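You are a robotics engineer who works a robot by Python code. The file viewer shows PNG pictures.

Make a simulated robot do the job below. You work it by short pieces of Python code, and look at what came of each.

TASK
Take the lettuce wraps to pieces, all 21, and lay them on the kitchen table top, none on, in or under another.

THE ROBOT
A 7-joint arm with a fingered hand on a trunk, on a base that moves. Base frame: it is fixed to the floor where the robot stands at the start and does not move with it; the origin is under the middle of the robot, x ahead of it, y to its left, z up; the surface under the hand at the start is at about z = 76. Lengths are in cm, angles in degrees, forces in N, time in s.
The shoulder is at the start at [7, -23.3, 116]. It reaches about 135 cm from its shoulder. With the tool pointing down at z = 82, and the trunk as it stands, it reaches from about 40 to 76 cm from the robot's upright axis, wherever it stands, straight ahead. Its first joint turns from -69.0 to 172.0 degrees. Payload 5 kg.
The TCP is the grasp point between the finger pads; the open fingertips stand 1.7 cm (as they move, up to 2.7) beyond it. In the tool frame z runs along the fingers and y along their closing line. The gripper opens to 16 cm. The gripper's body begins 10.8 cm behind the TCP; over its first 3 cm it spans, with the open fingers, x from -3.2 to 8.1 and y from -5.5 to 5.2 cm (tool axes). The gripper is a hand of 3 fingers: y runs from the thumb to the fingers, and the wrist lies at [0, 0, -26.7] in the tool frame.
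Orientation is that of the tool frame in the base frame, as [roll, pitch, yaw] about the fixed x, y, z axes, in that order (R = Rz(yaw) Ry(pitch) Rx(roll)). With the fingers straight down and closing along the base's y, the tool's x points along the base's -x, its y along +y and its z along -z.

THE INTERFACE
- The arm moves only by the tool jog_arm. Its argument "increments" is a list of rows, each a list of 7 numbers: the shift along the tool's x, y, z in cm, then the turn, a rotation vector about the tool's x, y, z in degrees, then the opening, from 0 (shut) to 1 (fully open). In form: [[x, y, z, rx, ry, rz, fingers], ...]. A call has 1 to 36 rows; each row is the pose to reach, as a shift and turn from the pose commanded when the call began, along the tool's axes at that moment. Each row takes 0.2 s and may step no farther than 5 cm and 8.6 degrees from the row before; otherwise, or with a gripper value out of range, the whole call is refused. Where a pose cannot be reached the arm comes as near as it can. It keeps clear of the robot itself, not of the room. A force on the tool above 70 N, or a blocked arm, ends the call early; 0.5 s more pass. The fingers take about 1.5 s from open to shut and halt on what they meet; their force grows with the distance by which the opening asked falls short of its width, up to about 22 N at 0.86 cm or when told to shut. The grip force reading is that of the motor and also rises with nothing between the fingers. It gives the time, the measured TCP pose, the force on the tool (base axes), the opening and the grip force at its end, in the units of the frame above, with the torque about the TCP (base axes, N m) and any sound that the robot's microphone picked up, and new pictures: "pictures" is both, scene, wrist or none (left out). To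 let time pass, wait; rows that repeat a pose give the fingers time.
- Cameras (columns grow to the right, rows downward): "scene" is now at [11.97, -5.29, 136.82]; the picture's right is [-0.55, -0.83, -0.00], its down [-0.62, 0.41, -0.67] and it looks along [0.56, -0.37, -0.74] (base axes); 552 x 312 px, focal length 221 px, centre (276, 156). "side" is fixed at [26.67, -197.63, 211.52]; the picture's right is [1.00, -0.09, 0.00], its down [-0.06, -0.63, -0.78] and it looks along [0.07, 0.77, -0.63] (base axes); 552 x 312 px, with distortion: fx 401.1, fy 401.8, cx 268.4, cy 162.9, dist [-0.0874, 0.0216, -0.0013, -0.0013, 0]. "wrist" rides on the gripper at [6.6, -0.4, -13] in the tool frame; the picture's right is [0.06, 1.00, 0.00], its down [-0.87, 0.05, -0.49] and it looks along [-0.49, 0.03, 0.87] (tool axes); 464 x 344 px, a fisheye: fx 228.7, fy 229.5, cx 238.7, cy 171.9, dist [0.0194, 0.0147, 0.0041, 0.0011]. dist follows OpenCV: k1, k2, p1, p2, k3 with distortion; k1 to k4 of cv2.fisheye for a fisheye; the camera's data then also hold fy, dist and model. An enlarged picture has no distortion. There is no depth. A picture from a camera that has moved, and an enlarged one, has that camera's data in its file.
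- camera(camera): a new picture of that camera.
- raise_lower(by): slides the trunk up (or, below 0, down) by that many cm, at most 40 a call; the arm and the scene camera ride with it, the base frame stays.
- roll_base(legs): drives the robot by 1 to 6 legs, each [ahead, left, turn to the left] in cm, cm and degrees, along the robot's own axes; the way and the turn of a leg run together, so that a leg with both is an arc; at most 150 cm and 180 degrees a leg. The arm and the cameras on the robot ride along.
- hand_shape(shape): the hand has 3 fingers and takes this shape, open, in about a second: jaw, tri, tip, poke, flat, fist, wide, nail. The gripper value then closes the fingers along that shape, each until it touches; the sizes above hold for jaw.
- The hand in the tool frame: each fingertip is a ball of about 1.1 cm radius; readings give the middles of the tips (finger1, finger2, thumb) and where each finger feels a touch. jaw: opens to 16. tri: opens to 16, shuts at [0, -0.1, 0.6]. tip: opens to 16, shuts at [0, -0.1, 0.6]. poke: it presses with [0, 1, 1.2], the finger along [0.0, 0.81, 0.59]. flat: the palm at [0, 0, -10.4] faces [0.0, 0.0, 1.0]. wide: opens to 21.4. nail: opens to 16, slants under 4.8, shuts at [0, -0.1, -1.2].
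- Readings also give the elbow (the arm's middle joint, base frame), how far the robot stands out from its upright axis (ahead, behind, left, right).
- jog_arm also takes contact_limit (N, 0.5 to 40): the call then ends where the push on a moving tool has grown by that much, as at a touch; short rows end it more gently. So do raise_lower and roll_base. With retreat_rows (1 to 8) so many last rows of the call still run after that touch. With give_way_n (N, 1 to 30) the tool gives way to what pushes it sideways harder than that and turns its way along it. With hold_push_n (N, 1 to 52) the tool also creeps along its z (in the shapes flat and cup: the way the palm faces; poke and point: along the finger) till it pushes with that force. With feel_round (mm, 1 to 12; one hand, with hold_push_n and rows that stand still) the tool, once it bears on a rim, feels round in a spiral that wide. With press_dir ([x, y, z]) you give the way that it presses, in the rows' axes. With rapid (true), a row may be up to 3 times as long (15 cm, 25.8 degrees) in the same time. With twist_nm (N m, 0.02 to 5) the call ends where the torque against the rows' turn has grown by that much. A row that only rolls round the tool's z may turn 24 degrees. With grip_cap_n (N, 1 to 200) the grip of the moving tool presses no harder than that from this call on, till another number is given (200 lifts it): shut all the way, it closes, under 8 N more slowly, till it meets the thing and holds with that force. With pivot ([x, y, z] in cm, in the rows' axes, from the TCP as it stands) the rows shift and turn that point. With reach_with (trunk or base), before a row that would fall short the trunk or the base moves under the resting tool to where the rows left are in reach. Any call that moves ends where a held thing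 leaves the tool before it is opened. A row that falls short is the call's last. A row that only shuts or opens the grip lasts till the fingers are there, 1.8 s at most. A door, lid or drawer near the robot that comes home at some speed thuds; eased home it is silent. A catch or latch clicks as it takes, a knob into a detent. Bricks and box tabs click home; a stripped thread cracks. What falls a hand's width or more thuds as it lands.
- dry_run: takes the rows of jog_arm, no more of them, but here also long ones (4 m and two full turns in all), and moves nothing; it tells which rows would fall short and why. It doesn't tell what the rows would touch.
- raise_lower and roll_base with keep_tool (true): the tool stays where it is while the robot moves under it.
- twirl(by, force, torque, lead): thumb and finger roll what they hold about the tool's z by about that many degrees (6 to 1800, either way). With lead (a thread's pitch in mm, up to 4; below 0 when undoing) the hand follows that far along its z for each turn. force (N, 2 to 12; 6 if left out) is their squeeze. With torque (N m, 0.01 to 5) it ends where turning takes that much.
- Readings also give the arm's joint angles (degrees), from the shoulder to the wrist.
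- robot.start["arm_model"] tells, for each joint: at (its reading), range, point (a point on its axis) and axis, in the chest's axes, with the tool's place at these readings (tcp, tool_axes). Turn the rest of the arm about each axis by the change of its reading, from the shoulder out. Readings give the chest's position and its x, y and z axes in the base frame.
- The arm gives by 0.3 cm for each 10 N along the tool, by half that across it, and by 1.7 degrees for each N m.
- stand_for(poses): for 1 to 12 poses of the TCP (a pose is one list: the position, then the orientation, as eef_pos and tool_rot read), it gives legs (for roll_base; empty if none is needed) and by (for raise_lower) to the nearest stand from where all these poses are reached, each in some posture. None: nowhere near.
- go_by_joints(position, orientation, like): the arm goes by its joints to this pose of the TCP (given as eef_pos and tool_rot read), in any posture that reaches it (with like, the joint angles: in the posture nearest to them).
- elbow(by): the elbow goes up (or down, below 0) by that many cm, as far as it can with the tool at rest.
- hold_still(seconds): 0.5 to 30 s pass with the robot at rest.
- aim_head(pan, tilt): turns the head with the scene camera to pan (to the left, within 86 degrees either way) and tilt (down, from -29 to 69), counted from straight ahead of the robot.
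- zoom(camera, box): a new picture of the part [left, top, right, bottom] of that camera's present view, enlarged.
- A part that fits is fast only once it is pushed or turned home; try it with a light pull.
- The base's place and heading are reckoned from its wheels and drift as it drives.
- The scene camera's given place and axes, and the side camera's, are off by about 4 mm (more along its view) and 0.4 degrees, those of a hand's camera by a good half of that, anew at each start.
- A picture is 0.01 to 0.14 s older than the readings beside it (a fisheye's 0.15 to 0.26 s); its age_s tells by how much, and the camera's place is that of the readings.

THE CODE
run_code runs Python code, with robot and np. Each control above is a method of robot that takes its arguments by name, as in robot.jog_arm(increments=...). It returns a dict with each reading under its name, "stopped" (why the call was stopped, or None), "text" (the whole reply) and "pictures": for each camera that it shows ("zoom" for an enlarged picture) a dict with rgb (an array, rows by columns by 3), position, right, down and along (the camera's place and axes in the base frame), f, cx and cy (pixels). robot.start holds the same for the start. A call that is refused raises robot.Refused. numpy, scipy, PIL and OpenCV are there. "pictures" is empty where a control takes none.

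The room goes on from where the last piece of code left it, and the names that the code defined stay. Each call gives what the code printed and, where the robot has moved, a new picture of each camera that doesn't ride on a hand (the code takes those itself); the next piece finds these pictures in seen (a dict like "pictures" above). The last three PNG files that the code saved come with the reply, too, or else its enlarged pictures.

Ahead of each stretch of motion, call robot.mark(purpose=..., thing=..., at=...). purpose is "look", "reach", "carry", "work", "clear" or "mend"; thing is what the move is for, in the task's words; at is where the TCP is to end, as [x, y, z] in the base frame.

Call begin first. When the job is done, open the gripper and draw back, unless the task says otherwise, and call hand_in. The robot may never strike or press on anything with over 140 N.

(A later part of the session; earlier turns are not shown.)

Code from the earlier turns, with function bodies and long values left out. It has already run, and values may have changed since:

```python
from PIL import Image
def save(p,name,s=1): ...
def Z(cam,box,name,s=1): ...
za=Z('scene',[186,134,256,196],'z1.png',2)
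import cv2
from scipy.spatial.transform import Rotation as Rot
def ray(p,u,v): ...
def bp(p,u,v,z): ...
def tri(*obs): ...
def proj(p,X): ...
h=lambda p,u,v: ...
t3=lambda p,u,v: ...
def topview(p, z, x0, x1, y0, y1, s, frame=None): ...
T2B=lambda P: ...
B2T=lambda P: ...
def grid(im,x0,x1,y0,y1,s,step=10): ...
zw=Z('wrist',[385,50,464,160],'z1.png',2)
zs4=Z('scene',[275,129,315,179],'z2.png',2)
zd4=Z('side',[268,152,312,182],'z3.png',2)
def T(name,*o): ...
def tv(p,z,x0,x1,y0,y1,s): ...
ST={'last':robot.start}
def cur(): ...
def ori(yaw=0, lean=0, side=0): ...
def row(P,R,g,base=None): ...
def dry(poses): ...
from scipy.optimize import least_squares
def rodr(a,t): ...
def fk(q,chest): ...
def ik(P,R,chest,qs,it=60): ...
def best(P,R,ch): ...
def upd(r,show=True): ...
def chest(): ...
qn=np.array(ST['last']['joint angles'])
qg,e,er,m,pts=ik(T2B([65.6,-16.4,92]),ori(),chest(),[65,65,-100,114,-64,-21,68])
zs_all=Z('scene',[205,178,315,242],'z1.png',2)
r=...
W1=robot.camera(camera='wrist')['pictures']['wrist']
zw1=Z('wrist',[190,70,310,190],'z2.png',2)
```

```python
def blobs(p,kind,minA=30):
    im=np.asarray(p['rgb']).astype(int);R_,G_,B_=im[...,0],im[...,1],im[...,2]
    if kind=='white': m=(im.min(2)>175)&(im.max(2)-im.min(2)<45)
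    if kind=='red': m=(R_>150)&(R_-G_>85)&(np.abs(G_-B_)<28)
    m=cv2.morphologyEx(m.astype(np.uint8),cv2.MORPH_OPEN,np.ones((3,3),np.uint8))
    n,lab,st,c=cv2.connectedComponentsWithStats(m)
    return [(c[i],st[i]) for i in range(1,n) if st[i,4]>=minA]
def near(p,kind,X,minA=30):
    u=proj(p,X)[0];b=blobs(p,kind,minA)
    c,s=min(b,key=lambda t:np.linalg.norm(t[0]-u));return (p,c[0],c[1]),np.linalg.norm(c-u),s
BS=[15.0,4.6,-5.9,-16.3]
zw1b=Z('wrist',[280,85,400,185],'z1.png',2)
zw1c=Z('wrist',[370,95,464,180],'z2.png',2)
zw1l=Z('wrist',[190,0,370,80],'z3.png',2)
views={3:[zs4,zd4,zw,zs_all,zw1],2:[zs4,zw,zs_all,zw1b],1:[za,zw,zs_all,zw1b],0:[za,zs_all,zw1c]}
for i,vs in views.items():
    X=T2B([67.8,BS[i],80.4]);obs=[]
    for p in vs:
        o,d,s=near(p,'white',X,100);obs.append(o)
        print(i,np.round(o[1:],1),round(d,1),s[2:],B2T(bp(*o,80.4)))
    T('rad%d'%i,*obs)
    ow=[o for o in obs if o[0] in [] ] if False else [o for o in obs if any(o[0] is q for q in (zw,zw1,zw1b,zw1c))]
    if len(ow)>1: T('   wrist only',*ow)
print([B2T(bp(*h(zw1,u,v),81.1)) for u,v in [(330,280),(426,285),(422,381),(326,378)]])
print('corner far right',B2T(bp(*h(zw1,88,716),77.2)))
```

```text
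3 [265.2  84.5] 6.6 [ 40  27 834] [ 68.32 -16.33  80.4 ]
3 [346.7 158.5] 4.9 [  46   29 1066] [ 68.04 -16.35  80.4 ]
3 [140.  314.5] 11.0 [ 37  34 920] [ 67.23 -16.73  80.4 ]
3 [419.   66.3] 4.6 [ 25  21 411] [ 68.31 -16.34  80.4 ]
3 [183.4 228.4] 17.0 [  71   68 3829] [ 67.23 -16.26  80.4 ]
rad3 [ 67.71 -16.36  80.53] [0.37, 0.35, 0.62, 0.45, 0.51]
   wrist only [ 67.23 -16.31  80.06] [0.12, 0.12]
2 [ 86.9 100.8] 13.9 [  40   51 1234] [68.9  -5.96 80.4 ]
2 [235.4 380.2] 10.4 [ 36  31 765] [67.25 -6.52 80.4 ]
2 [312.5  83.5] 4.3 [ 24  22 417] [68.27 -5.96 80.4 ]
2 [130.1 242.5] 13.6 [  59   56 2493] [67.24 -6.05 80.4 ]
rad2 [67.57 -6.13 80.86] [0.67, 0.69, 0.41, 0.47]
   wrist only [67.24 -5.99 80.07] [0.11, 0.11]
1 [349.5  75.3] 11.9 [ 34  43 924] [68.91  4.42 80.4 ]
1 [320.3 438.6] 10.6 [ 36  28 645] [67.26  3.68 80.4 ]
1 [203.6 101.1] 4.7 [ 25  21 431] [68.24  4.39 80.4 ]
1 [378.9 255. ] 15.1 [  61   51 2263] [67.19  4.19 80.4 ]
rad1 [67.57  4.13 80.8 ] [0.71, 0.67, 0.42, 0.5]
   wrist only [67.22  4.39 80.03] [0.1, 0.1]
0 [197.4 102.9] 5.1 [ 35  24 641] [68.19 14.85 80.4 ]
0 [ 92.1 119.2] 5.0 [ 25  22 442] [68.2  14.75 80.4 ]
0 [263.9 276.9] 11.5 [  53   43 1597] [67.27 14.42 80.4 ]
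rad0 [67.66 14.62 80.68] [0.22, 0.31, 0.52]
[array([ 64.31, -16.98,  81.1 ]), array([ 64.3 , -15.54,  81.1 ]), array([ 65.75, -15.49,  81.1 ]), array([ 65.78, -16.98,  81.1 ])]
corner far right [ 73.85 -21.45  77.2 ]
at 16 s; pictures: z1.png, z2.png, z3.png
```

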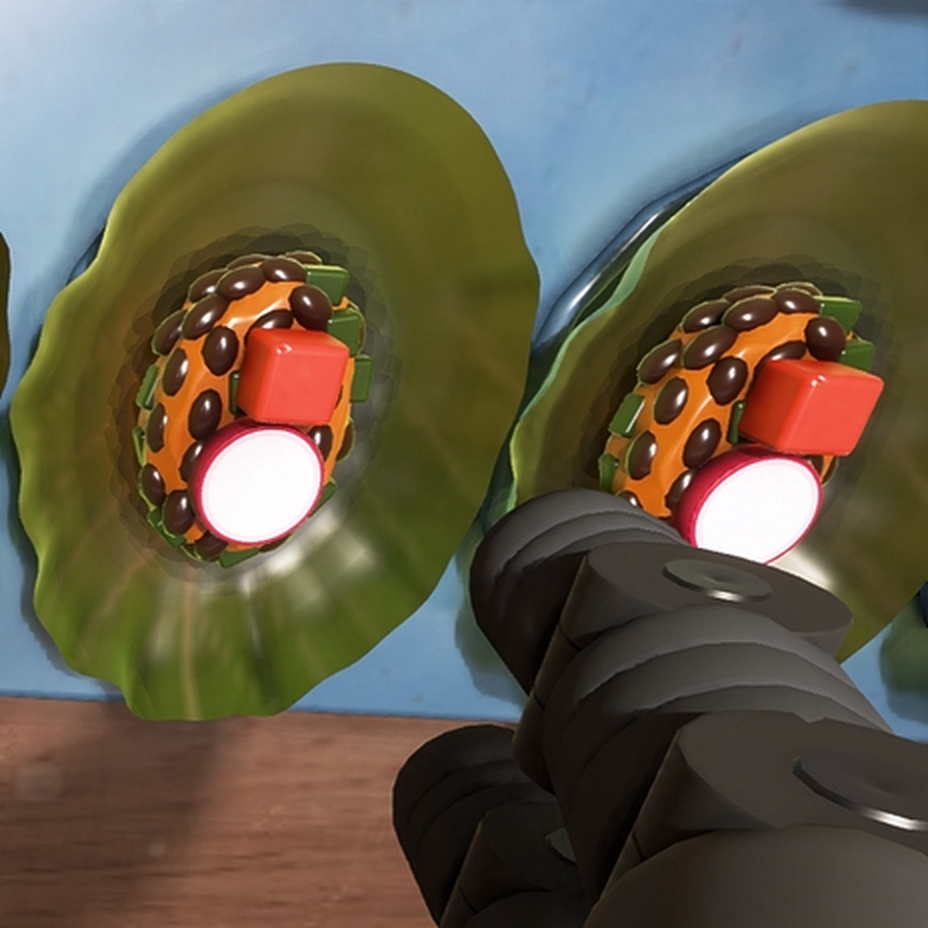

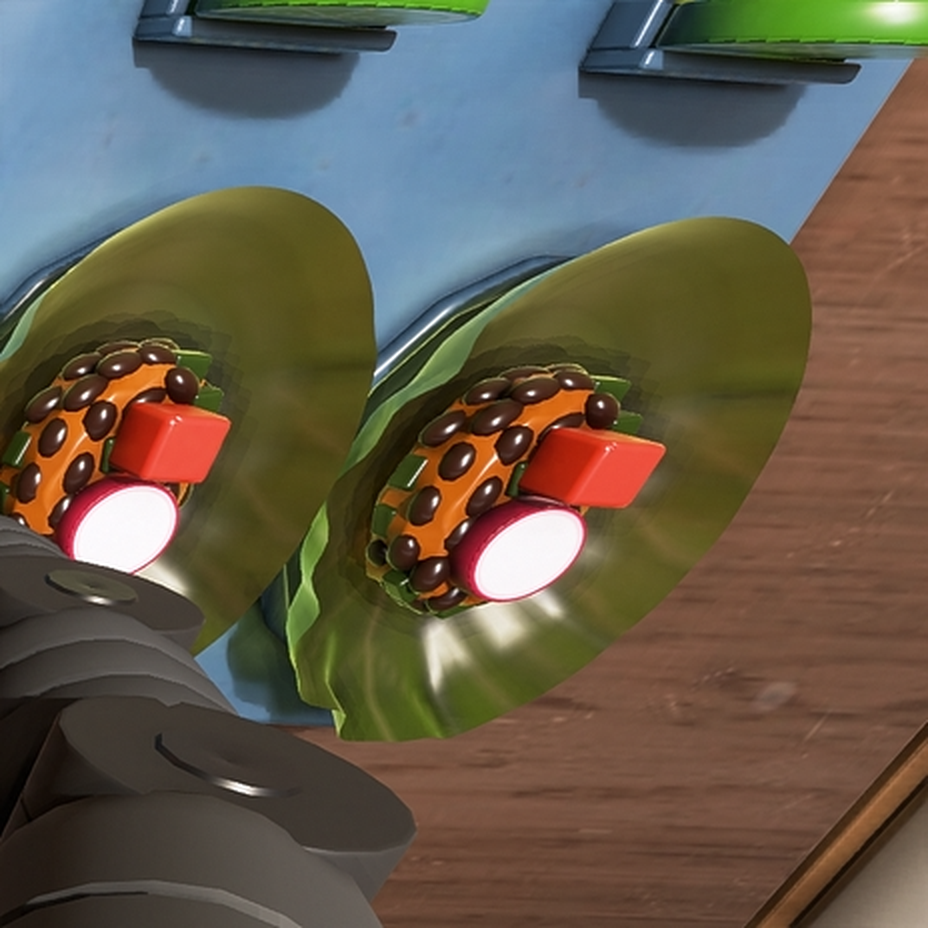

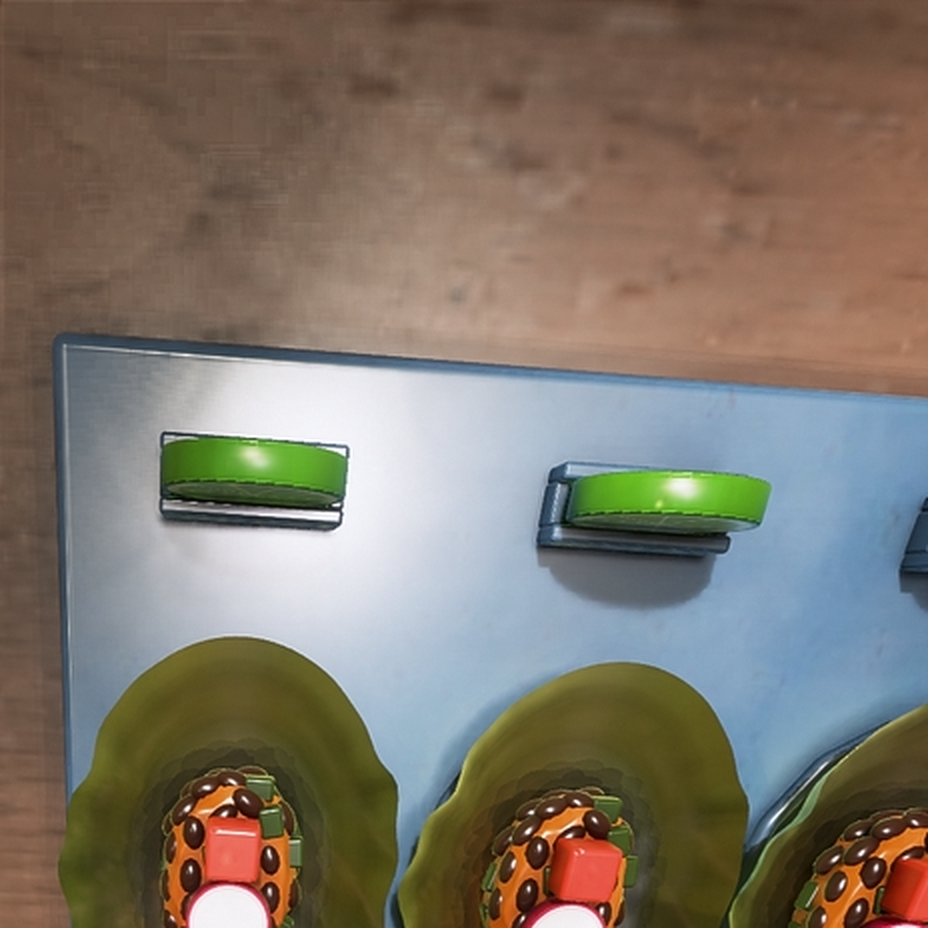

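```python
ST['g']=1.0
def blend(pts,rad):
    pts=[np.array(p,float) for p in pts];out=[pts[0]]
    for i in range(1,len(pts)-1):
        a,b,c=pts[i-1],pts[i],pts[i+1];la,lc=np.linalg.norm(a-b),np.linalg.norm(c-b)
        if la<1e-6 or lc<1e-6: out.append(b);continue
        r=rad[i-1] if hasattr(rad,'__len__') else rad
        ra=min(r,la*(0.5 if i>1 else 0.7));rc=min(r,lc*(0.5 if i<len(pts)-2 else 0.7))
        A=b+(a-b)*ra/la;C=b+(c-b)*rc/lc
        for t in np.linspace(0,1,12): out.append((1-t)**2*A+2*t*(1-t)*b+t*t*C)
    out.append(pts[-1]);return np.array(out)
def plan(way,R1=None,g1=None,vmax=3.5,v0=0.8,v1=0.6,acc=0.9,rad=4,rot_span=(0,1),g_span=(0,1),nmin=2,start=None,rmax=7.0):
    """way: table-frame points after the present one. returns list of (P base,R,g), a row each 0.2 s"""
    p0,R0=cur();g0=ST['g']
    if start is not None: p0,R0,g0=start
    R1=R0 if R1 is None else R1; g1=g0 if g1 is None else g1
    pts=blend([p0]+[T2B(w) for w in way],rad)
    s=np.r_[0,np.cumsum(np.linalg.norm(np.diff(pts,axis=0),axis=1))];L=s[-1]
    rv=(R0.inv()*R1).as_rotvec();ang=np.degrees(np.linalg.norm(rv))
    ss=np.linspace(0,L,400)
    def ramp(u,sp):
        x=np.clip((u-sp[0])/(sp[1]-sp[0]),0,1);return 0.5*x+0.5*x*x*(3-2*x)
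    u=np.linspace(0,1,400)
    v=np.minimum(vmax,np.minimum(np.sqrt(v0**2+2*acc*ss),np.sqrt(v1**2+2*acc*0.7*(L-ss))))
    dt=np.maximum(np.diff(ss)/v[1:],np.diff(ramp(u,rot_span))*ang/rmax)
    dt=np.maximum(dt,1e-6)
    tt=np.r_[0,np.cumsum(dt)];n=max(nmin,int(np.ceil(tt[-1])))
    out=[]
    for k in range(1,n+1):
        uk=np.interp(tt[-1]*k/n,tt,u)
        P=np.array([np.interp(uk*L,s,pts[:,j]) for j in range(3)])
        out.append((P,R0*Rot.from_rotvec(rv*ramp(uk,rot_span)),g0+(g1-g0)*float(np.clip((uk-g_span[0])/(g_span[1]-g_span[0]),0,1))))
    return out
def run(tr,show=True,**kw):
    base=cur();rows=[row(P,R,float(np.clip(g,0,1)),base) for P,R,g in tr]
    r=robot.jog_arm(increments=rows,**kw);ST['g']=tr[-1][2];return upd(r,show)
def mark(purpose,thing,at): robot.mark(purpose=purpose,thing=thing,at=[round(float(x),2) for x in T2B(at)])
def wrist(name=None,s=2):
    p=robot.camera(camera='wrist')['pictures']['wrist']
    if name: save(p,name,s)
    return p
mark('reach','red cube of the right lettuce wrap',[65.1,-16.3,81])
tr=plan([[65.1,-16.25,85.5]],ori(),0.2,vmax=1.2,nmin=7);print(len(tr))
r=run(tr);print(r['text'])
W2=wrist('z1.png');zw2=Z('wrist',[170,80,310,220],'z2.png',2)
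zs2=Z('scene',[265,150,320,215],'z3.png',2)
```

```text
7
t 17.7 T [ 64.98 -16.13  85.55] rot [-179.9, 0.2, 157.0] F [-0.3, 0.3, -0.7] w 5.68 gf 0.0 stop None
   q [75.8, 65.2, -108.9, 118.4, -64.1, -20.3, 72.6] tips [[1.44, 3.22, 0.6], [-1.63, 3.14, 0.54], [-0.04, -4.77, 0.51]] {"joints allow a turn about the tool's z of": [100.0, -250.0]}
t: 17.7
eef_pos: [53.3, -40.52, 85.55]
tool_rot: [-179.9, 0.2, 157.0]
force: [-0.3, 0.3, -0.7]
moment: [0.01, -0.04, -0.02]
grip_width: 5.68
grip_force: 0.0
shape: tip
fingertips: [[1.44, 3.22, 0.6], [-1.63, 3.14, 0.54], [-0.04, -4.77, 0.51]]
joint angles: [75.8, 65.2, -108.9, 118.4, -64.1, -20.3, 72.6]
elbow: [32.61, -72.86, 140.27]
joints allow a turn about the tool's z of: [100.0, -250.0]
trunk travel left (down, up): [-87.0, 7.0]
robot x, y, heading: [-0.25, 0.0, -0.1]
stands out: [63.4, 28.0, 28.0, 82.7]
chest position: [0.36, -0.84, 148.11]
chest axes: [[1.0, 0.0, -0.0034], [0.0, 1.0, 0.0053], [0.0034, -0.0053, 1.0]]
head pan, tilt: [-33.6, 47.7]
at 18 s; pictures: scene, side, z1.png, z2.png, z3.png
```

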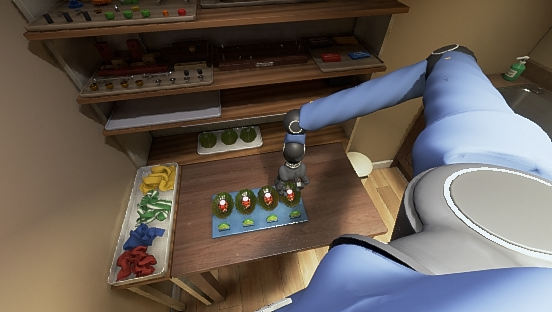

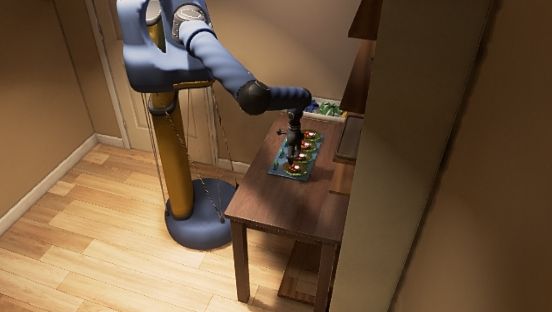

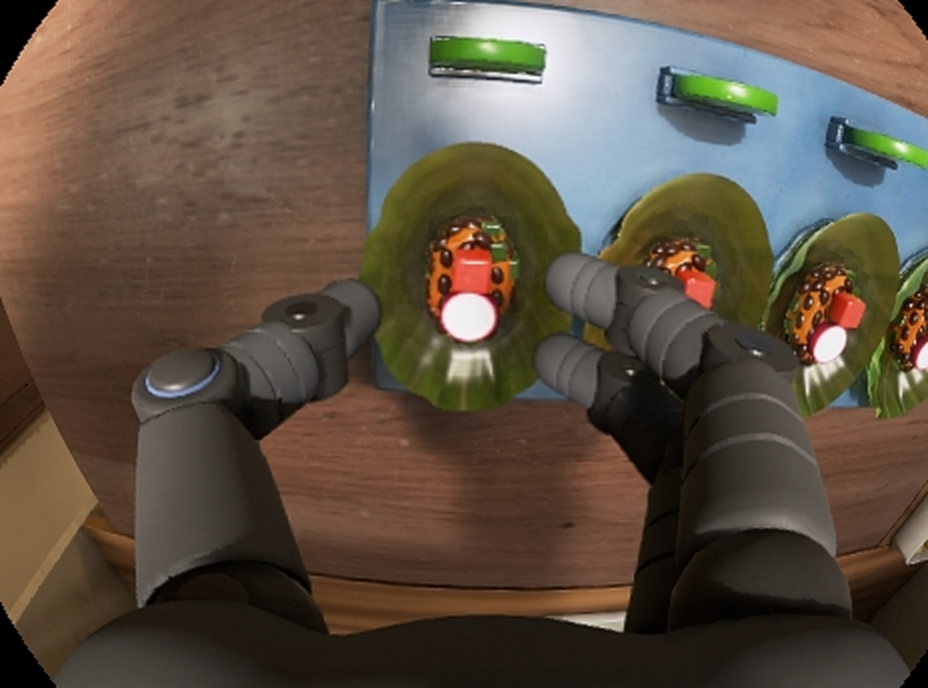

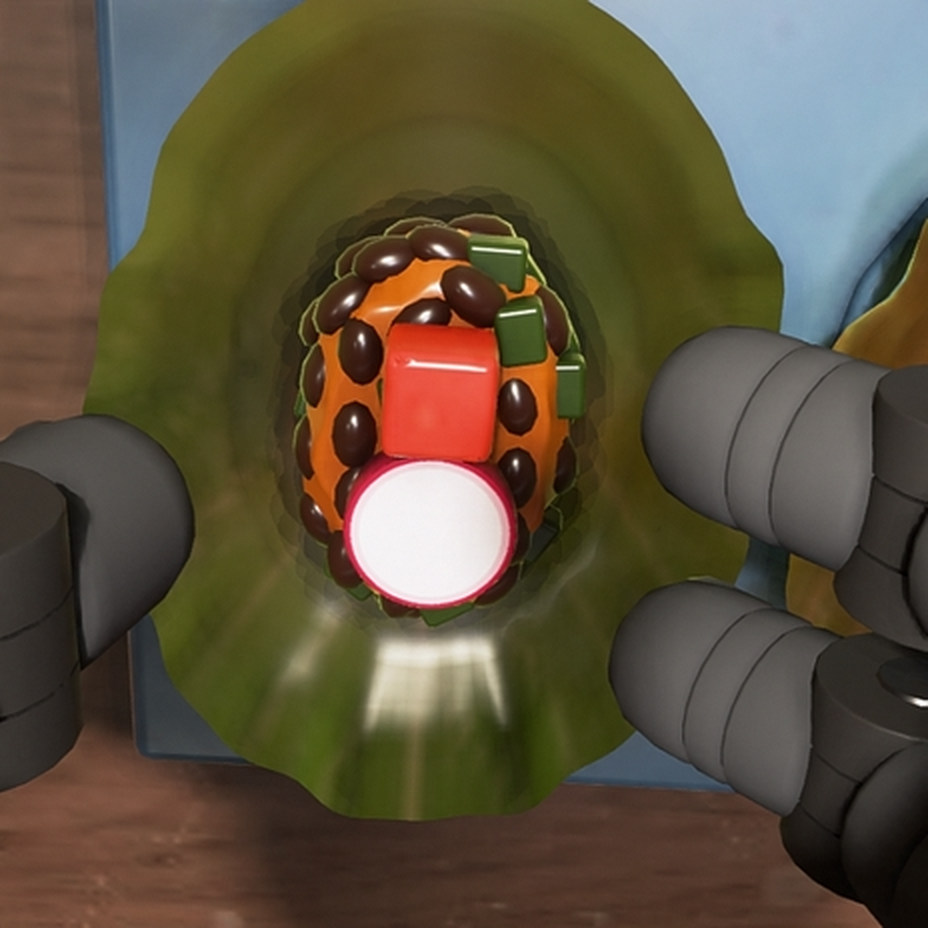

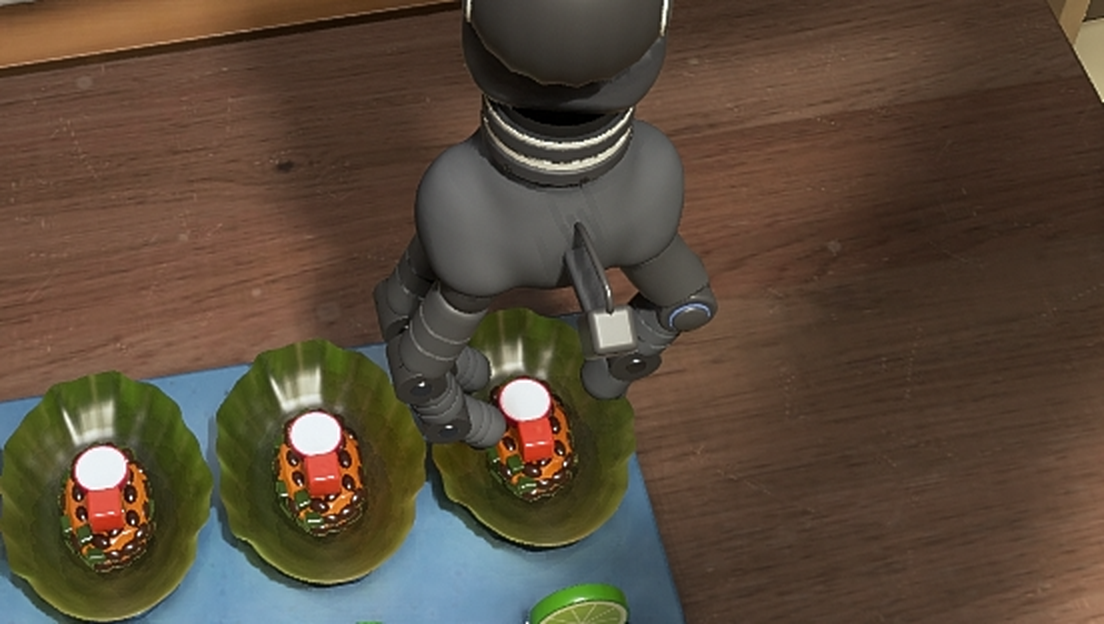

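```python
r=robot.camera(camera='wrist');print(r['text']);W2=r['pictures']['wrist']
def tipsB(r=None):
    r=r or ST['last'];p=np.array(r['eef_pos']);R=Rot.from_euler('xyz',r['tool_rot'],degrees=True)
    return p+R.apply(np.array(r['fingertips']))
def overlay(p,name,circles=(),points=(),s=2):
    im=np.array(Image.fromarray(np.asarray(p['rgb']).astype(np.uint8)).resize((p['rgb'].shape[1]*s,p['rgb'].shape[0]*s),Image.LANCZOS))
    for X,rad in circles:
        d=X-p['position'];D=np.linalg.norm(d);d/=D;e1=np.cross(d,p['down']);e1/=np.linalg.norm(e1);e2=np.cross(d,e1)
        rr=rad/np.sqrt(1-(rad/D)**2)
        pts=proj(p,[X+rr*(np.cos(t)*e1+np.sin(t)*e2) for t in np.linspace(0,2*np.pi,48)])*s+(s-1)/2
        cv2.polylines(im,[np.round(pts).astype(np.int32)],True,(0,255,255),1)
    for X in points:
        u=proj(p,X)[0]*s+(s-1)/2;cv2.drawMarker(im,(int(round(u[0])),int(round(u[1]))),(0,0,255),cv2.MARKER_CROSS,10,1)
    Image.fromarray(im).save(name)
zw2=robot.zoom(camera='wrist',box=[150,80,330,240])['pictures']['zoom']
overlay(zw2,'z1.png',[(X,1.1) for X in tipsB()])
o2=near(zw2,'white',T2B([67.25,-16.3,80.1]),100)[0];o1=near(zw1,'white',T2B([67.25,-16.3,80.1]),100)[0];o0=near(zw,'white',T2B([67.25,-16.3,80.1]),100)[0]
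T('radish',o2,o1,o0);T('radish',o2,o1);print(B2T(bp(*o2,80.1)))
zd2=Z('side',[270,125,325,180],'z2.png',2)
```

```text
taken
radish [ 67.27 -16.4   80.19] [0.11, 0.15, 0.14]
radish [ 67.15 -16.37  80.63] [0.1, 0.1]
[ 67.4  -16.46  80.1 ]
at 18 s; pictures: z1.png, z2.png
```

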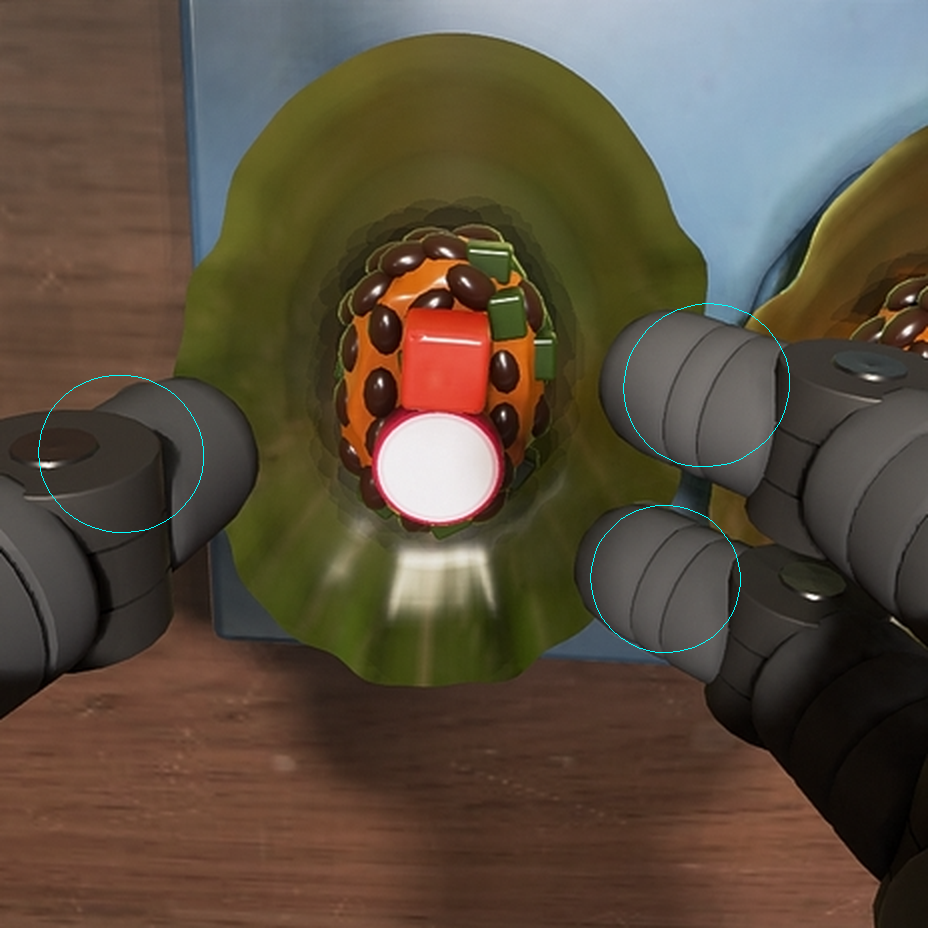

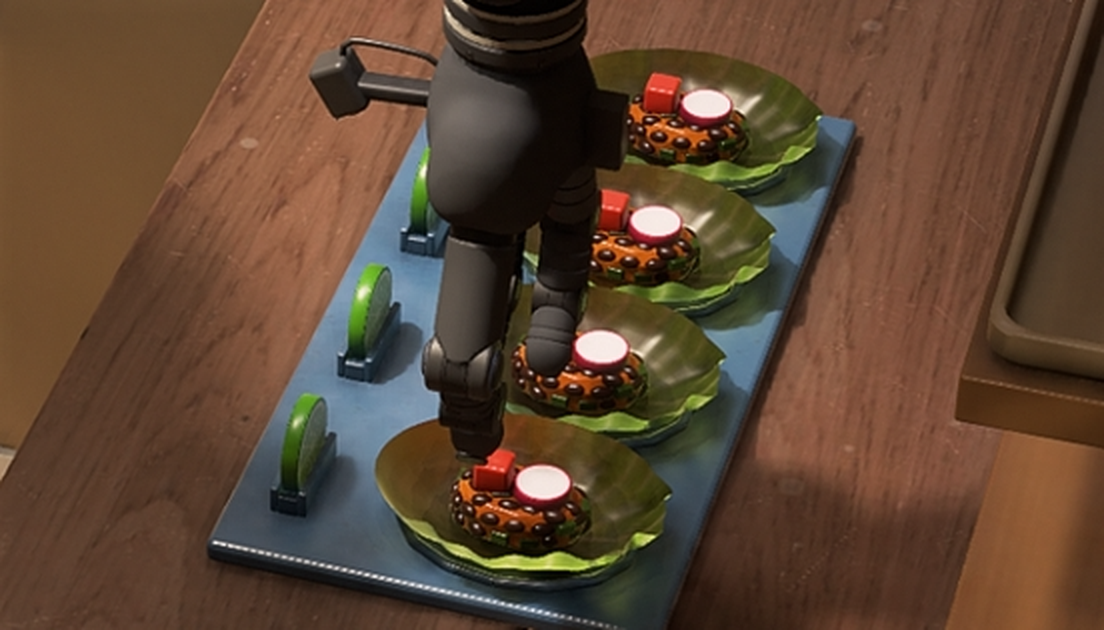

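```python
r=robot.dry_run(increments=[[0,0,0,0,0,0,0.2]]);print(r)
r=robot.dry_run(increments=[[0,0,0,0,0,0,0.0]]);print(r['text'])
r=upd(robot.hold_still(seconds=0.5))
zw2=robot.zoom(camera='wrist',box=[150,80,330,240])['pictures']['zoom']
overlay(zw2,'z1.png',[(X,1.1) for X in tipsB()])
o2=near(zw2,'white',T2B([67.25,-16.3,80.1]),100)[0]
T('radish',o2,o1,o0);T('radish',o2,o1);print(B2T(bp(*o2,80.1)))
```

```text
{'stopped': None, 'text': 'every row is in reach\nfingertips at the last pose, as now bent (base frame): [[53.0, -37.6, 84.8], [55.8, -38.8, 84.8], [52.1, -43.6, 85.0]]', 'every row is in reach': '', 'fingertips at the last pose, as now bent (base frame)': [[53.0, -37.6, 84.8], [55.8, -38.8, 84.8], [52.1, -43.6, 85.0]], 'pictures': {}}
every row is in reach
fingertips at the last pose, as now bent (base frame): [[53.0, -37.6, 84.8], [55.8, -38.8, 84.8], [52.1, -43.6, 85.0]]
t 18.6 T [ 64.97 -16.15  85.56] rot [180.0, 0.2, 157.0] F [0.4, 0.1, -0.5] w 3.34 gf 0.2 stop None
   q [75.8, 65.3, -108.9, 118.5, -64.1, -20.3, 72.6] tips [[1.53, 2.48, 0.63], [-1.47, 2.41, 0.62], [0.0, -2.75, 0.39]] {'mean force': [-0.27, -0.03, 0.27]}
radish [ 67.26 -16.39  80.17] [0.1, 0.14, 0.14]
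radish [ 67.18 -16.35  80.53] [0.09, 0.09]
[ 67.39 -16.44  80.1 ]
at 19 s; pictures: scene, side, z1.png
```

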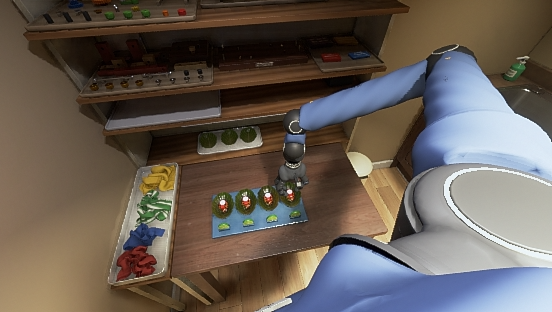

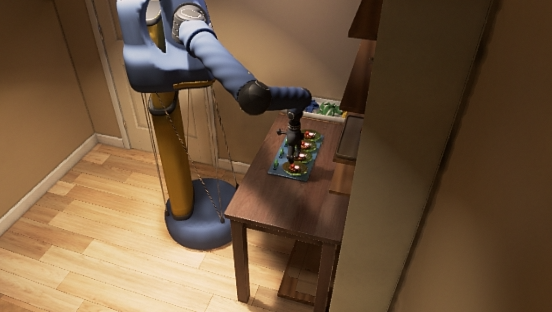

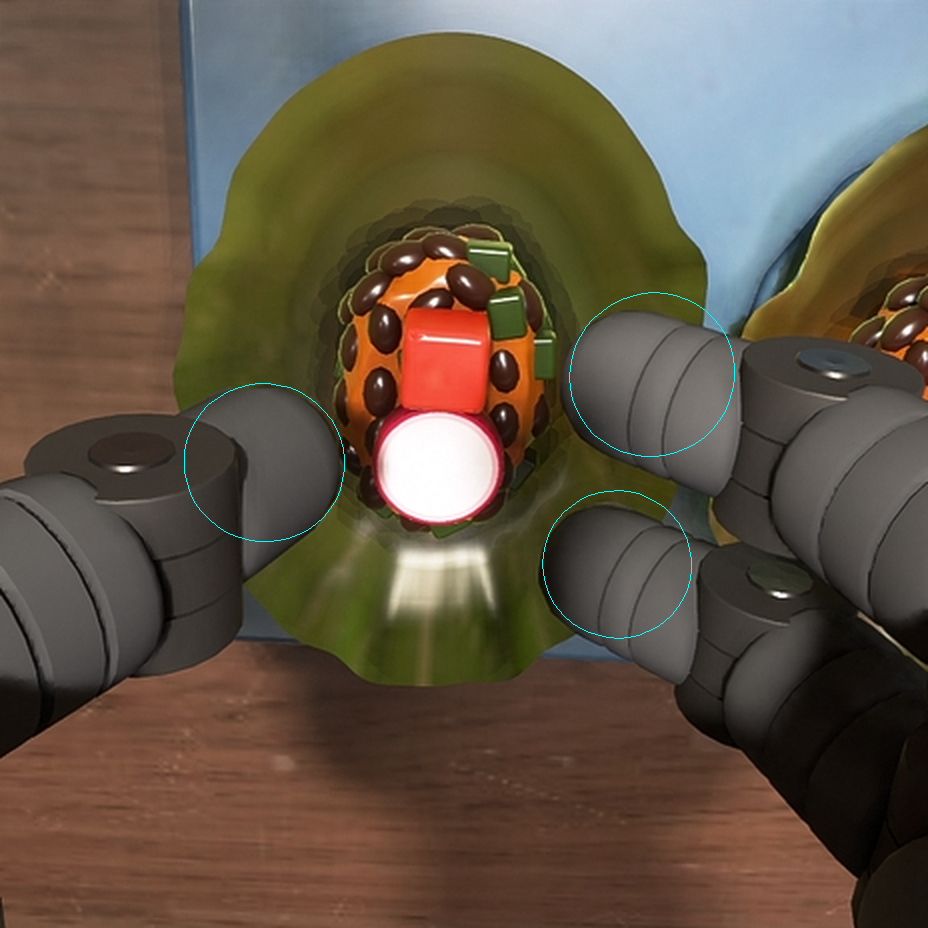

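```python
zw2b=robot.zoom(camera='wrist',box=[400,130,464,200])['pictures']['zoom']
zs2=robot.zoom(camera='scene',box=[205,178,315,242])['pictures']['zoom']
zd2=robot.zoom(camera='side',box=[270,125,325,180])['pictures']['zoom']
OBS=[]  # (point id, camera kind, pic, u, v)
def add(pid,kind,o): OBS.append((pid,kind,o[0],o[1],o[2]))
RB=[14.75,4.4,-6.0,-16.35]
def wn(p,i,z=80.3,a=67.5): return near(p,'white',T2B([a,RB[i],z]),60)[0]
for i in range(4):
    add(i,'s',wn(zs_all,i,a=68.2)); add(i,'d',wn(zd2,i,a=68.05))
add(3,'s',h(zs4,532,173));add(2,'s',h(zs4,178,219));add(1,'s',h(za,701,166));add(0,'s',h(za,396,209))
for i in (1,2,3): add(i,'w',wn(zw,i))
add(3,'w',wn(zw1,3));add(2,'w',wn(zw1b,2));add(0,'w',wn(zw1c,0));add(3,'w',wn(zw2,3,a=67.3));add(1,'w',wn(zw2b,1,a=67.3))
# cube 4 top centre, platter corners
add(4,'s',h(zs4,551,211));add(4,'d',h(zd4,605,274));add(4,'w',h(zw,360,570));add(4,'w',h(zw1,377,330));add(4,'w',h(zw2,445,373))
add(5,'s',h(zs4,838,600));add(5,'d',h(zd4,80,432));add(5,'w',h(zw,488,100));add(5,'w',h(zw1l,60,340));add(5,'s',h(zs_all,1015,414))
add(6,'s',h(zs4,637,76));add(6,'d',h(zd4,897,608));add(6,'w',h(zw1,90,716));add(6,'w',h(zw2,217,635));add(6,'s',h(zs_all,907,44))
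def corr(p,e):
    q=dict(p);A=np.stack([p['right'],p['down'],p['along']],1);return q,A
def mountR(p,kind):
    return np.stack([p['right'],p['down'],p['along']],1)
# mount errors are given in each full camera's axes; a zoom may be turned against them, so use base axes (the hand's turn changed little)
def apply(p,e):
    q=dict(p);Rr=Rot.from_rotvec(e[3:],degrees=True)
    q['position']=np.array(p['position'])+e[:3]
    for k in ('right','down','along'): q[k]=Rr.apply(p[k])
    return q
NP=7
X0=np.array([tri(*[(p,u,v) for pid,k,p,u,v in OBS if pid==i])[0] for i in range(NP)])
def res(x):
    X=x[:3*NP].reshape(NP,3);E=dict(zip('sdw',x[3*NP:].reshape(3,6)));out=[]
    for pid,k,p,u,v in OBS:
        o,d=ray(apply(p,E[k]),u,v);w_=X[pid]-o;D=np.linalg.norm(w_)
        out+=list((w_-d*(w_@d))/(0.05+D*0.0015))
    for k,sg in zip('sdw',(0.4,0.4,0.22)): out+=list(E[k]/sg)
    return np.array(out)
sol=least_squares(res,np.r_[X0.ravel(),np.zeros(18)],loss='soft_l1')
print(B2T(sol.x[:3*NP].reshape(NP,3)));print(sol.x[3*NP:].reshape(3,6));print(np.sqrt(np.mean(sol.fun**2)))
cov=np.linalg.inv(sol.jac.T@sol.jac);print(np.sqrt(np.diag(cov))[:3*NP].reshape(NP,3))
ERR=dict(zip('sdw',sol.x[3*NP:].reshape(3,6)))
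```

```text
[[ 67.6   14.66  80.14]
 [ 67.67   4.22  80.  ]
 [ 67.51  -6.03  80.09]
 [ 67.46 -16.43  80.11]
 [ 65.22 -16.41  80.81]
 [ 53.39 -21.42  76.86]
 [ 74.09 -21.66  76.9 ]]
[[-0.09  0.13 -0.18  0.21  0.24 -0.34]
 [-0.03 -0.   -0.01 -0.03  0.09  0.12]
 [ 0.04 -0.04  0.05 -0.08 -0.06 -0.31]]
0.3492880473471589
[[0.32 0.27 0.33]
 [0.28 0.25 0.29]
 [0.26 0.24 0.29]
 [0.25 0.24 0.27]
 [0.24 0.24 0.27]
 [0.24 0.24 0.28]
 [0.3  0.28 0.36]]
at 19 s; pictures: 050_zoom.png, 051_zoom.png, 052_zoom.png
```

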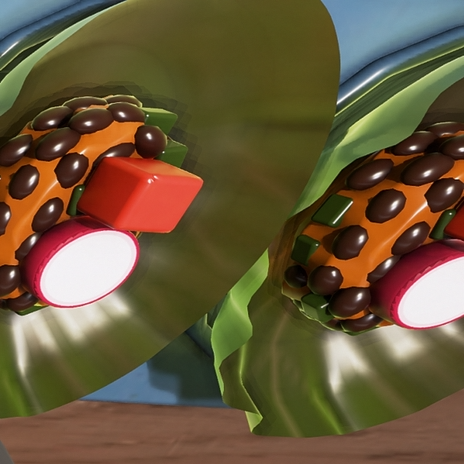

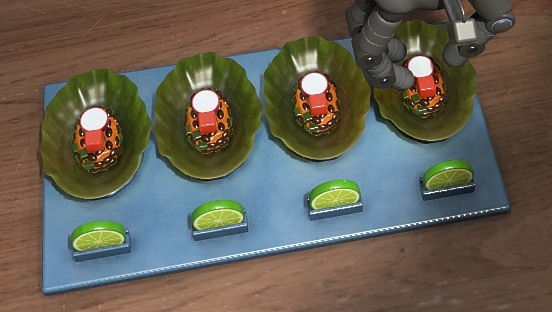

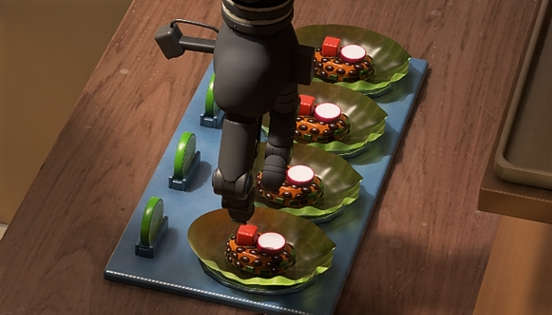

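```python
W3=wrist('z1.png',2)
def tool_bp(p,u,v,x,pose=None):
    p0,R0=pose or cur();o,d=ray(p,u,v);o=R0.inv().apply(o-p0);d=R0.inv().apply(d);return o+d*(x-o[0])/d[0]
for x in (2.4,2.6): print('f1 dip',tool_bp(*h(zw2,832,362),x),'f2 dip',tool_bp(*h(zw2,780,580),x-3))
for x in (1.1,1.3): print('th ip',tool_bp(*h(zw2,130,452),x))
print('f1 pip',tool_bp(*h(W3,756,348),2.7),'th mcp',tool_bp(*h(W3,182,370),1.4))
# open hand
for n,u,v,x in [('f1 dip',762,300,2.6),('f1 pip',803,362,2.7),('th ip',200,306,1.2),('th mcp',182,372,1.4)]: print('open',n,tool_bp(*h(W3,u,v),x))
```

```text
f1 dip [ 2.4   4.3  -0.88] f2 dip [-0.6   4.27 -1.03]
f1 dip [ 2.6   4.07 -1.46] f2 dip [-0.4   4.14 -1.36]
th ip [ 1.1  -3.95 -1.75]
th ip [ 1.3  -3.82 -2.16]
f1 pip [ 2.7   5.71 -5.51] th mcp [ 1.4  -6.73 -5.59]
open f1 dip [ 2.6   7.93 -2.36]
open f1 pip [ 2.7   6.73 -6.01]
open th ip [ 1.2  -8.44 -1.95]
open th mcp [ 1.4  -6.68 -5.67]
at 19 s; pictures: z1.png
```

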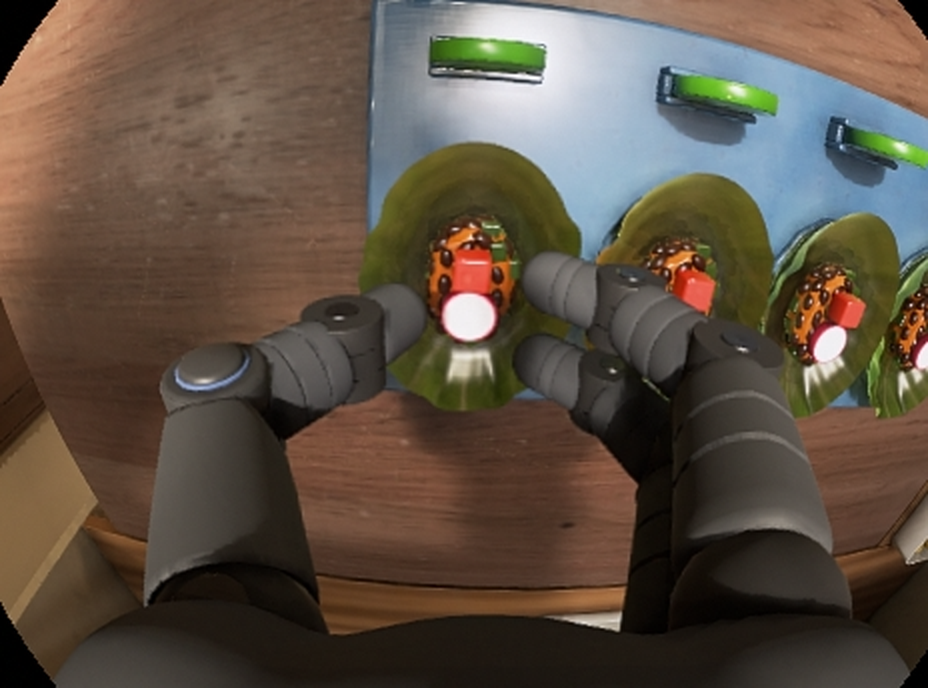

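```python
mark('reach','radish slice of the right lettuce wrap',[67.3,-16.6,80.6])
tr=plan([[67.3,-16.6,83.3],[67.3,-16.6,80.6]],ori(-20),0.235,vmax=0.9,v1=0.4,rot_span=(0,0.6),g_span=(0,0.3),rad=1.5);print(len(tr))
r=run(tr,contact_limit=3)
zw3=robot.zoom(camera='wrist',box=[160,100,320,250])['pictures']['zoom']
overlay(zw3,'z1.png',[(X,1.05) for X in tipsB()],[T2B([67.35,-16.42,80.1])])
o3=near(zw3,'white',T2B([67.35,-16.4,80.1]),100)[0];print(B2T(bp(*o3,80.1)));T('r',o3,o2,o1,o0);T('r',o3,o1)
zd=Z('side',[275,145,315,180],'z2.png',2)
```

```text
7
t 21.4 T [ 67.36 -16.87  80.46] rot [-180.0, -0.3, 136.7] F [-0.4, 0.1, 1.7] w 3.79 gf 0.0 stop None
   q [72.2, 63.5, -108.9, 111.6, -59.8, -19.6, 87.5] tips [[1.51, 2.95, 0.6], [-1.52, 2.86, 0.64], [-0.01, -3.02, 0.49]] {'touch': [None, [-1.66, 4.44, 0.43], [-0.66, -3.95, 0.98]], "joints allow a turn about the tool's z of": [80.0, -260.0]}
[ 67.35 -16.55  80.1 ]
r [ 67.26 -16.44  80.23] [0.1, 0.06, 0.18, 0.13]
r [ 66.85 -16.34  81.35] [0.1, 0.1]
at 21 s; pictures: scene, side, z1.png, z2.png
```

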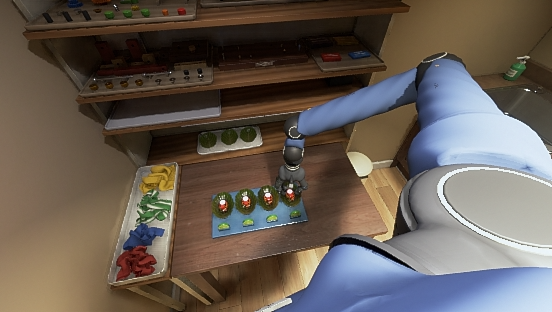

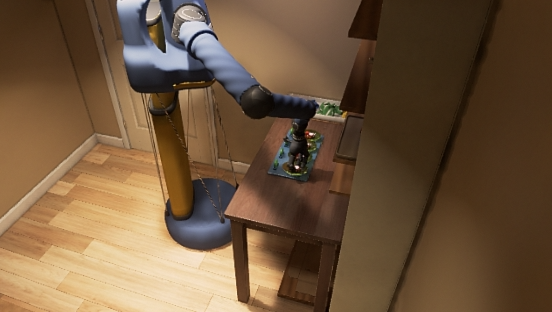

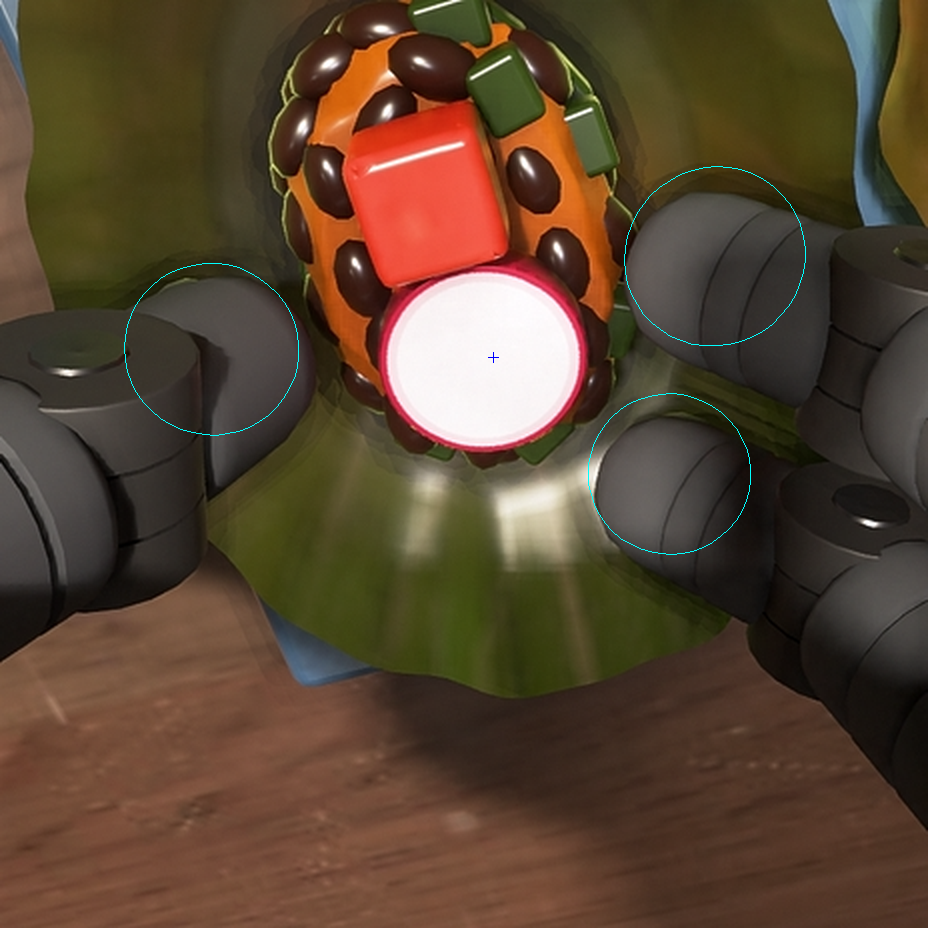

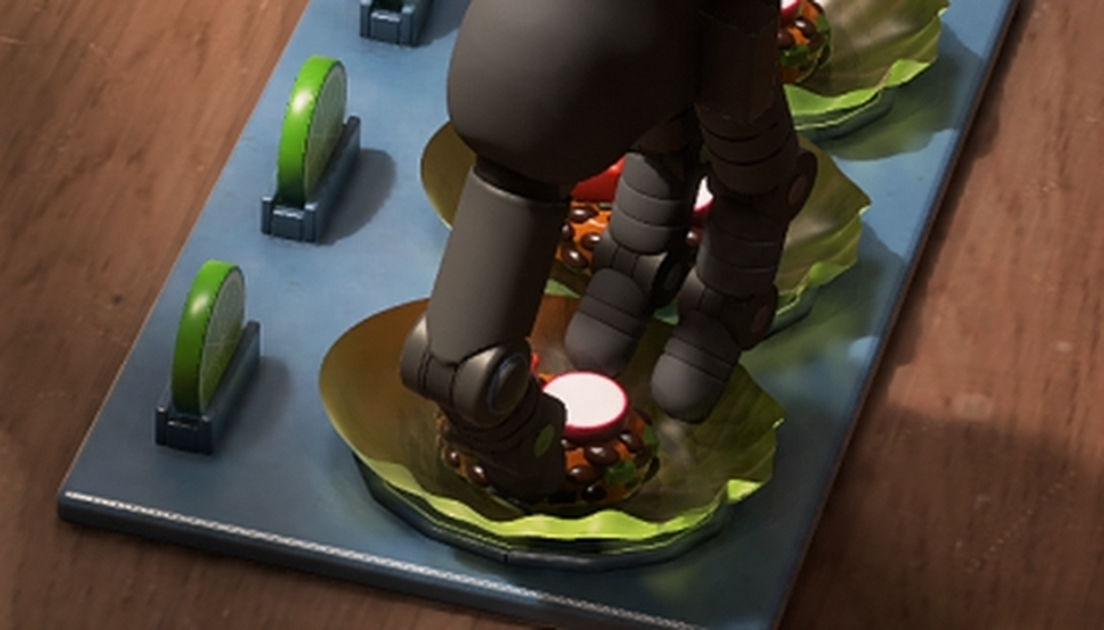

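```python
ST['cmd']=None
def meas(r=None):
    r=r or ST['last']; return np.array(r['eef_pos'],float), Rot.from_euler('xyz',r['tool_rot'],degrees=True)
def cur(): return ST['cmd'] if ST['cmd'] is not None else meas()
def run(tr,show=True,**kw):
    base=cur();rows=[row(P,R,float(np.clip(g,0,1)),base) for P,R,g in tr]
    r=robot.jog_arm(increments=rows,**kw);ST['g']=tr[-1][2];upd(r,show)
    pm,Rm=meas();P,R,_=tr[-1]
    moved=np.linalg.norm(P-base[0])>1
    if r['stopped'] or np.linalg.norm(pm-P)>0.6 or kw.get('hold_push_n'): ST['cmd']=None
    elif moved: ST['cmd']=(P+0.3*(pm-P),R*Rot.from_rotvec(0.3*(R.inv()*Rm).as_rotvec()))
    else: ST['cmd']=(P,R)
    return r
def grip(g,n=1,**kw):
    P,R=cur();return run([(P,R,g)]*n,**kw)
r=grip(0,grip_cap_n=5);print(r['text'])
zw3=robot.zoom(camera='wrist',box=[160,100,320,250])['pictures']['zoom']
overlay(zw3,'z1.png',[(X,1.05) for X in tipsB()],[T2B([67.35,-16.42,80.1])])
zd=Z('side',[275,145,315,180],'z2.png',2)
```

```text
t 22.1 T [ 67.34 -16.89  80.44] rot [-179.9, -0.3, 136.6] F [-0.1, -0.9, 0.5] w 2.68 gf 0.1 stop None
   q [72.1, 63.5, -108.9, 111.6, -59.8, -19.6, 87.5] tips [[1.45, 2.54, 0.7], [-1.53, 2.31, 0.62], [0.01, -2.49, 0.53]] {'mean force': [0.23, 0.0, 0.55], 'touch': [[1.28, 1.71, 1.07], None, [0.46, -1.74, 1.1]], "joints allow a turn about the tool's z of": [80.0, -260.0]}
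t: 22.1
eef_pos: [55.17, -42.15, 80.44]
tool_rot: [-179.9, -0.3, 136.6]
force: [-0.1, -0.9, 0.5]
mean force: [0.23, 0.0, 0.55]
moment: [-0.02, 0.02, -0.03]
grip_width: 2.68
grip_force: 0.1
shape: tip
fingertips: [[1.45, 2.54, 0.7], [-1.53, 2.31, 0.62], [0.01, -2.49, 0.53]]
touch: [[1.28, 1.71, 1.07], -, [0.46, -1.74, 1.1]]
joint angles: [72.1, 63.5, -108.9, 111.6, -59.8, -19.6, 87.5]
elbow: [33.57, -72.36, 137.99]
joints allow a turn about the tool's z of: [80.0, -260.0]
trunk travel left (down, up): [-87.0, 7.0]
robot x, y, heading: [-0.25, 0.0, -0.1]
stands out: [65.2, 28.0, 28.0, 82.0]
chest position: [0.47, -0.84, 147.77]
chest axes: [[1.0, 0.0, -0.0034], [0.0, 1.0, 0.0053], [0.0034, -0.0053, 1.0]]
head pan, tilt: [-33.6, 47.7]
at 22 s; pictures: scene, side, z1.png, z2.png
```

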